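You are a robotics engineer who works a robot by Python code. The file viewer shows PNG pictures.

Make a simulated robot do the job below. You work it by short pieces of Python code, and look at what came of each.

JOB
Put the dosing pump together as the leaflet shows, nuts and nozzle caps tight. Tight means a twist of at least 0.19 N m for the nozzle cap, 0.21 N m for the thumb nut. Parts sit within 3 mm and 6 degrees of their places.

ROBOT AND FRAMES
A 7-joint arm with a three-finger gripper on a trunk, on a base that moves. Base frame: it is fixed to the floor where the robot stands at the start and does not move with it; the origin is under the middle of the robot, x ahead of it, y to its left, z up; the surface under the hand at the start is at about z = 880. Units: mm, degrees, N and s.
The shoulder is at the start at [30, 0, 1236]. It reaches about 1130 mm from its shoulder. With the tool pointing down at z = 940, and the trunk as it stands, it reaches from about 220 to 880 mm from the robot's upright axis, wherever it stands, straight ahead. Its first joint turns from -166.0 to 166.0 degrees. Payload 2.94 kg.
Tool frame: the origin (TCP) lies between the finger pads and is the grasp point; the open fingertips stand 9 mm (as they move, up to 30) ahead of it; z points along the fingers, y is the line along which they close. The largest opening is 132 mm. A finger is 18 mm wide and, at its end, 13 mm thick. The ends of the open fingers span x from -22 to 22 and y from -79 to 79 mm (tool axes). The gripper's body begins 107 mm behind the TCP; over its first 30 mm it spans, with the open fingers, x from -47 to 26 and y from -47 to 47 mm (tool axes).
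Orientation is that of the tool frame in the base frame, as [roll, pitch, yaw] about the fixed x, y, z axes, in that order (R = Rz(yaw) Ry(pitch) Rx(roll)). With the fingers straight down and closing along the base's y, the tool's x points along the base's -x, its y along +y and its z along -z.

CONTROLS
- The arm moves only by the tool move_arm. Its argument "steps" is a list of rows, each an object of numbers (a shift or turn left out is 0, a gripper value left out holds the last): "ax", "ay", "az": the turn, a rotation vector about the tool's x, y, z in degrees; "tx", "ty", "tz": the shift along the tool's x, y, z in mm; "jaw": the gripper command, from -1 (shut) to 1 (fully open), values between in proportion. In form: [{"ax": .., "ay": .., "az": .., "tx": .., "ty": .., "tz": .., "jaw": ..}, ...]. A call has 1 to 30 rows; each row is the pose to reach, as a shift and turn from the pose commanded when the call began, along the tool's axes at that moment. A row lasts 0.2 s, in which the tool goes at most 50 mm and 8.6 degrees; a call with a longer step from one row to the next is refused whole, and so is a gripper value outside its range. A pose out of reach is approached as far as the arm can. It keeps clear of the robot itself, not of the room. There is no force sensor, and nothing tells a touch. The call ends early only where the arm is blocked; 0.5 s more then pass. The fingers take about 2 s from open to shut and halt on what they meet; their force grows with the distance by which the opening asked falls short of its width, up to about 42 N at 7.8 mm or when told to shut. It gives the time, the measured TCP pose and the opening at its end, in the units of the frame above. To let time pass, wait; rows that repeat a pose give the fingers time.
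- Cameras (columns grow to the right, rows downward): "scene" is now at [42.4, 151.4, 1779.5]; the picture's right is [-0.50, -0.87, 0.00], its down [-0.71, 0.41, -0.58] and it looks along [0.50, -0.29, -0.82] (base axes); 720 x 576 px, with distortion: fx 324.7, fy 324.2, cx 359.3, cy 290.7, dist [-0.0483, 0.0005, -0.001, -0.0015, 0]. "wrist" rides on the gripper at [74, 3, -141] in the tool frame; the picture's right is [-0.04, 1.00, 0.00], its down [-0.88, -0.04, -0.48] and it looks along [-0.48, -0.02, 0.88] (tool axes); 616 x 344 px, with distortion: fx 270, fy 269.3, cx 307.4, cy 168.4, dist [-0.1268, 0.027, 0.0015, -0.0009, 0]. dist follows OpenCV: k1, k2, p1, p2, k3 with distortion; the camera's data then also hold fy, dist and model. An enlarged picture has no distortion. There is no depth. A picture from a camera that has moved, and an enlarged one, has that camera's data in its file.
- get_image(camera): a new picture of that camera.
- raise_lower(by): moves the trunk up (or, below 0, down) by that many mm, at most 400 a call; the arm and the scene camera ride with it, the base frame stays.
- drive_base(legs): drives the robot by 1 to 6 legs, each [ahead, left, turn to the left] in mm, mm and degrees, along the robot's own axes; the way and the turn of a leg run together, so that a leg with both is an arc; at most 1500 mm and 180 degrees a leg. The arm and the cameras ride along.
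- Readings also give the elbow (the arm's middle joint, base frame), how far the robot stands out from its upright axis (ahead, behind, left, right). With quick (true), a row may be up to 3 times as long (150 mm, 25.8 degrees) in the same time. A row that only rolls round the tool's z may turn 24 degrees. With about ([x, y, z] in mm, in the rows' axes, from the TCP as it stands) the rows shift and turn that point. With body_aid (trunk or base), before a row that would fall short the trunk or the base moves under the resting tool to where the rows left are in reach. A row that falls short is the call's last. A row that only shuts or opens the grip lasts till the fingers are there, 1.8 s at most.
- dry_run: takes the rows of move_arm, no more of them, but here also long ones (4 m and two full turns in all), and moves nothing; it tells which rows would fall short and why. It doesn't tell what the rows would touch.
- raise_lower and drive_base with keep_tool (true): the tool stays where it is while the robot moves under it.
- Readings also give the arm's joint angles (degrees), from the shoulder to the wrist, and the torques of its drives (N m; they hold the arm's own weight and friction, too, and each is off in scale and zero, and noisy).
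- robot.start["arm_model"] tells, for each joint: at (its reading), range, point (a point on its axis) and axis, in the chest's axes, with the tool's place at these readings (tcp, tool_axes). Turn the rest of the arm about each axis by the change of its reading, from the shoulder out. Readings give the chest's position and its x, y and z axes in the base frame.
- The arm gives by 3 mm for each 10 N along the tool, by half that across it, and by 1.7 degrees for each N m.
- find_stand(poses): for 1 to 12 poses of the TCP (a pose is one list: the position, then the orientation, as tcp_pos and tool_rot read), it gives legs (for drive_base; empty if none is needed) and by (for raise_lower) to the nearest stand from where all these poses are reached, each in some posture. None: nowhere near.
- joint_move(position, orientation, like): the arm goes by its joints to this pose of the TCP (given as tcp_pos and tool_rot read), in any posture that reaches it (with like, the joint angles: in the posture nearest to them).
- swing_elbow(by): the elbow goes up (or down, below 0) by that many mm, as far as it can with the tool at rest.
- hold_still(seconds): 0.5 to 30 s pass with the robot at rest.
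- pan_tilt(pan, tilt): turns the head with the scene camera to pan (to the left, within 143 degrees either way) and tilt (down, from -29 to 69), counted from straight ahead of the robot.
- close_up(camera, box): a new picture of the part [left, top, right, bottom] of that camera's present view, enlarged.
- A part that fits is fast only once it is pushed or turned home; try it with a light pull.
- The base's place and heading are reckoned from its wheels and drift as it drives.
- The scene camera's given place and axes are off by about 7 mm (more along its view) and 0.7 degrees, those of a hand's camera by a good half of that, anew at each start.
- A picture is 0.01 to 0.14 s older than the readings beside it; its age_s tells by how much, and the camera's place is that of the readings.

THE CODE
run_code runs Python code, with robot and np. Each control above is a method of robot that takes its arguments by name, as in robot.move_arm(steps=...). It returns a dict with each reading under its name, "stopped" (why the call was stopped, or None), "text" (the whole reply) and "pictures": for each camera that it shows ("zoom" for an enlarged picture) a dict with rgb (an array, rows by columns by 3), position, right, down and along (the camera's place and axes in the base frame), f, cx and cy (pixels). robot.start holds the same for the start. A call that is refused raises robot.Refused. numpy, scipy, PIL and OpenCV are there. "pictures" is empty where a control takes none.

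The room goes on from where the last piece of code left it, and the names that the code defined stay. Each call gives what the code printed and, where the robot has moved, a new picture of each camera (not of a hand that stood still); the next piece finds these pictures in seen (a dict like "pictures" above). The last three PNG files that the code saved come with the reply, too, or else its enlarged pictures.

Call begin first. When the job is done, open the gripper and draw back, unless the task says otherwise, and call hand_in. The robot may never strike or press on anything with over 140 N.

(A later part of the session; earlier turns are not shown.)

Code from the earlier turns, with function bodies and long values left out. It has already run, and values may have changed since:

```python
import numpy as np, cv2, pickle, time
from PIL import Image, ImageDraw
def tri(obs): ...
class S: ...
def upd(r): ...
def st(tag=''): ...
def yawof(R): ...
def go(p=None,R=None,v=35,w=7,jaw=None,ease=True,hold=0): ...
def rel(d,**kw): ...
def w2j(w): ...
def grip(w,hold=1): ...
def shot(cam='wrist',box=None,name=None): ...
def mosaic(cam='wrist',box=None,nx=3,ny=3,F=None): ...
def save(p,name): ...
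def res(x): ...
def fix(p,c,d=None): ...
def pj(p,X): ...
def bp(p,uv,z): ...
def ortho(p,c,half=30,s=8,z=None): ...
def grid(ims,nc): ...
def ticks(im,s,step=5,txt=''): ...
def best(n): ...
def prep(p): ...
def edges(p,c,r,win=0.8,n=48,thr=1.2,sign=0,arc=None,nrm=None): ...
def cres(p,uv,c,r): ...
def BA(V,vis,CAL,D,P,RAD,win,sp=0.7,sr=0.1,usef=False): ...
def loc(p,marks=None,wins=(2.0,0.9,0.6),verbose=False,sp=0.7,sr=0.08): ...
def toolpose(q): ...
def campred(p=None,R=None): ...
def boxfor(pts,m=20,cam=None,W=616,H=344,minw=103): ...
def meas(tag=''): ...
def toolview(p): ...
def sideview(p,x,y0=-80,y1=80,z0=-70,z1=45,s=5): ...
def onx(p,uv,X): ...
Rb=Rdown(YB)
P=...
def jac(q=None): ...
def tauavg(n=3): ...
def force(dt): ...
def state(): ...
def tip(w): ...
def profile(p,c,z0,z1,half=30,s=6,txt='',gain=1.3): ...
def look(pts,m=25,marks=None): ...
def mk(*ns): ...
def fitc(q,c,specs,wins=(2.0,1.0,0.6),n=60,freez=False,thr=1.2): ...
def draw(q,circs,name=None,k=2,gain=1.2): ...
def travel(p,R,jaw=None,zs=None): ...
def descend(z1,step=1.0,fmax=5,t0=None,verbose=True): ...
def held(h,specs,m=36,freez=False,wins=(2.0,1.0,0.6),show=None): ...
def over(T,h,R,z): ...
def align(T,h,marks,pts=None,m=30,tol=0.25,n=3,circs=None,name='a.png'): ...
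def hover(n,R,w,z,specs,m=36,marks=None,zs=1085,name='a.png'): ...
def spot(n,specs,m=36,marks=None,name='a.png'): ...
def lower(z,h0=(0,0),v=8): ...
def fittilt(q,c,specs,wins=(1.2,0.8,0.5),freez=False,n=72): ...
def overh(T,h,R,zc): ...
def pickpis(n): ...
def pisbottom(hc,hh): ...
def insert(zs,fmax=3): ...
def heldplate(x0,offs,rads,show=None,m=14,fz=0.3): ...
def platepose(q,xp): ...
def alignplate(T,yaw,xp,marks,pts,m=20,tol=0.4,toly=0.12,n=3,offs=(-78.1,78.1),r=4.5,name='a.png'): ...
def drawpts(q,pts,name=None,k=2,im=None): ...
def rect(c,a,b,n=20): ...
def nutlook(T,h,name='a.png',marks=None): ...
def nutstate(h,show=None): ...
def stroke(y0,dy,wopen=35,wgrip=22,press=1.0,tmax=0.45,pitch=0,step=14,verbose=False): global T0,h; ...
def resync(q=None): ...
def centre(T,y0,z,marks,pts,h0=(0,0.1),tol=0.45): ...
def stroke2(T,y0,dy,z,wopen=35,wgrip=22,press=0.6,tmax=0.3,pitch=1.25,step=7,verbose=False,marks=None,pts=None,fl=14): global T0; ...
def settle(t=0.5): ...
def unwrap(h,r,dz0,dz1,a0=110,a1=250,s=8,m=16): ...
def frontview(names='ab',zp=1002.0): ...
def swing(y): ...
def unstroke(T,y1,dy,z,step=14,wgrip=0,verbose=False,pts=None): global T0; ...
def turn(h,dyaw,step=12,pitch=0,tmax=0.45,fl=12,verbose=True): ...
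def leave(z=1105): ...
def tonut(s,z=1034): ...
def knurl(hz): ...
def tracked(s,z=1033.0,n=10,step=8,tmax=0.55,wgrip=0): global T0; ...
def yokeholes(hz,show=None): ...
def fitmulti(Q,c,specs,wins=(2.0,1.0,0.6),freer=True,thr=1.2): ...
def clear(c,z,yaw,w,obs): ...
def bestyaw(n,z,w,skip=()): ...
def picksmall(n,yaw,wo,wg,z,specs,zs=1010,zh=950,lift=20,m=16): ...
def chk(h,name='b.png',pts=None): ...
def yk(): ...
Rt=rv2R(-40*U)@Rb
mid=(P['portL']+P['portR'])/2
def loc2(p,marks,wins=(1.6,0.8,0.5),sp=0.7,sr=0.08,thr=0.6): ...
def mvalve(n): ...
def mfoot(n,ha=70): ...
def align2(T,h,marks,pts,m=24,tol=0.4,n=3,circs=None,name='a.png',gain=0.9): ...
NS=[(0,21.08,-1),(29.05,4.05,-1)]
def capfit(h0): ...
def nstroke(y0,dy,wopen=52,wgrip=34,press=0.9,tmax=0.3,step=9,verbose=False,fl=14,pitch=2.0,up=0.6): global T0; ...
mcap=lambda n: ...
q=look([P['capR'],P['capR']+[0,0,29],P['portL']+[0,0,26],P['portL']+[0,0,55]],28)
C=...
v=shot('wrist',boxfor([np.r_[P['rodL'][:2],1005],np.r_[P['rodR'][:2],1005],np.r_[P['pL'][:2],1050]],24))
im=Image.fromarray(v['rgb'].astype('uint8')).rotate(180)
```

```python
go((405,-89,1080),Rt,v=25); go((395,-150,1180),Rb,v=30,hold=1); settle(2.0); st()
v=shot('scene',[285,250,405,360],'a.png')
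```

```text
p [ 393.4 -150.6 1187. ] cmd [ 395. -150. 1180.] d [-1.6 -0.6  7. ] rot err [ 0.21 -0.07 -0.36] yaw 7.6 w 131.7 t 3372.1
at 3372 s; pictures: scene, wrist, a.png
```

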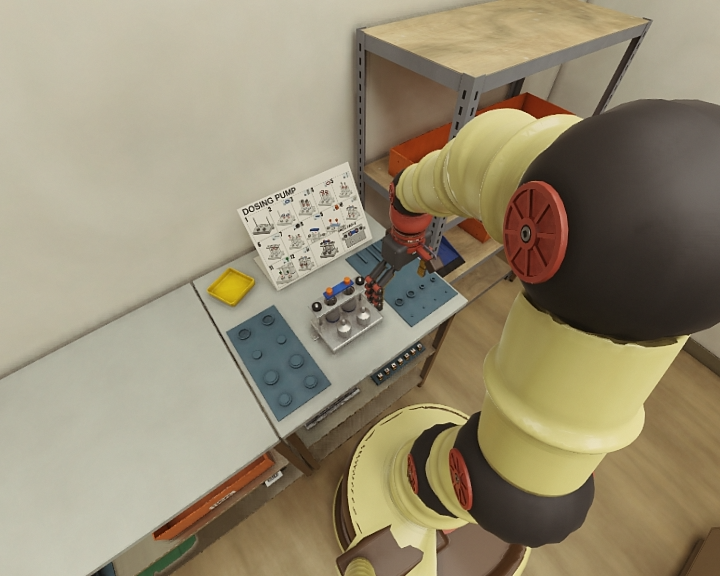

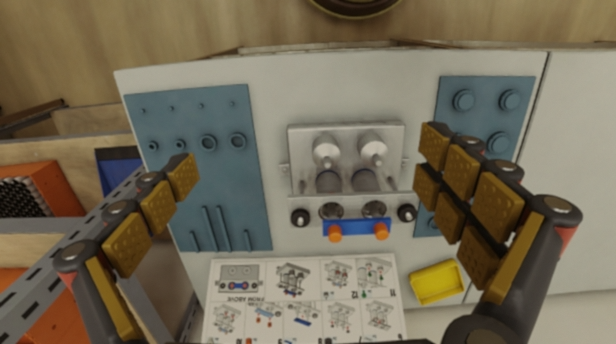

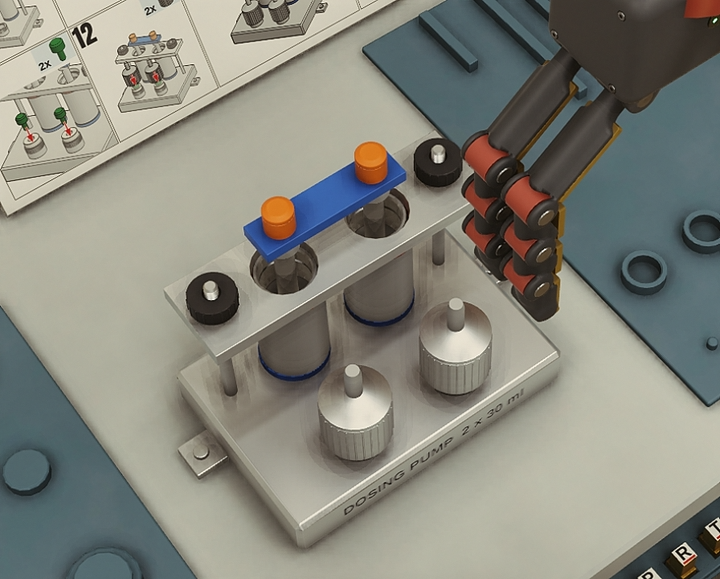

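Request:
hand_in()

```text
Handed in.
```

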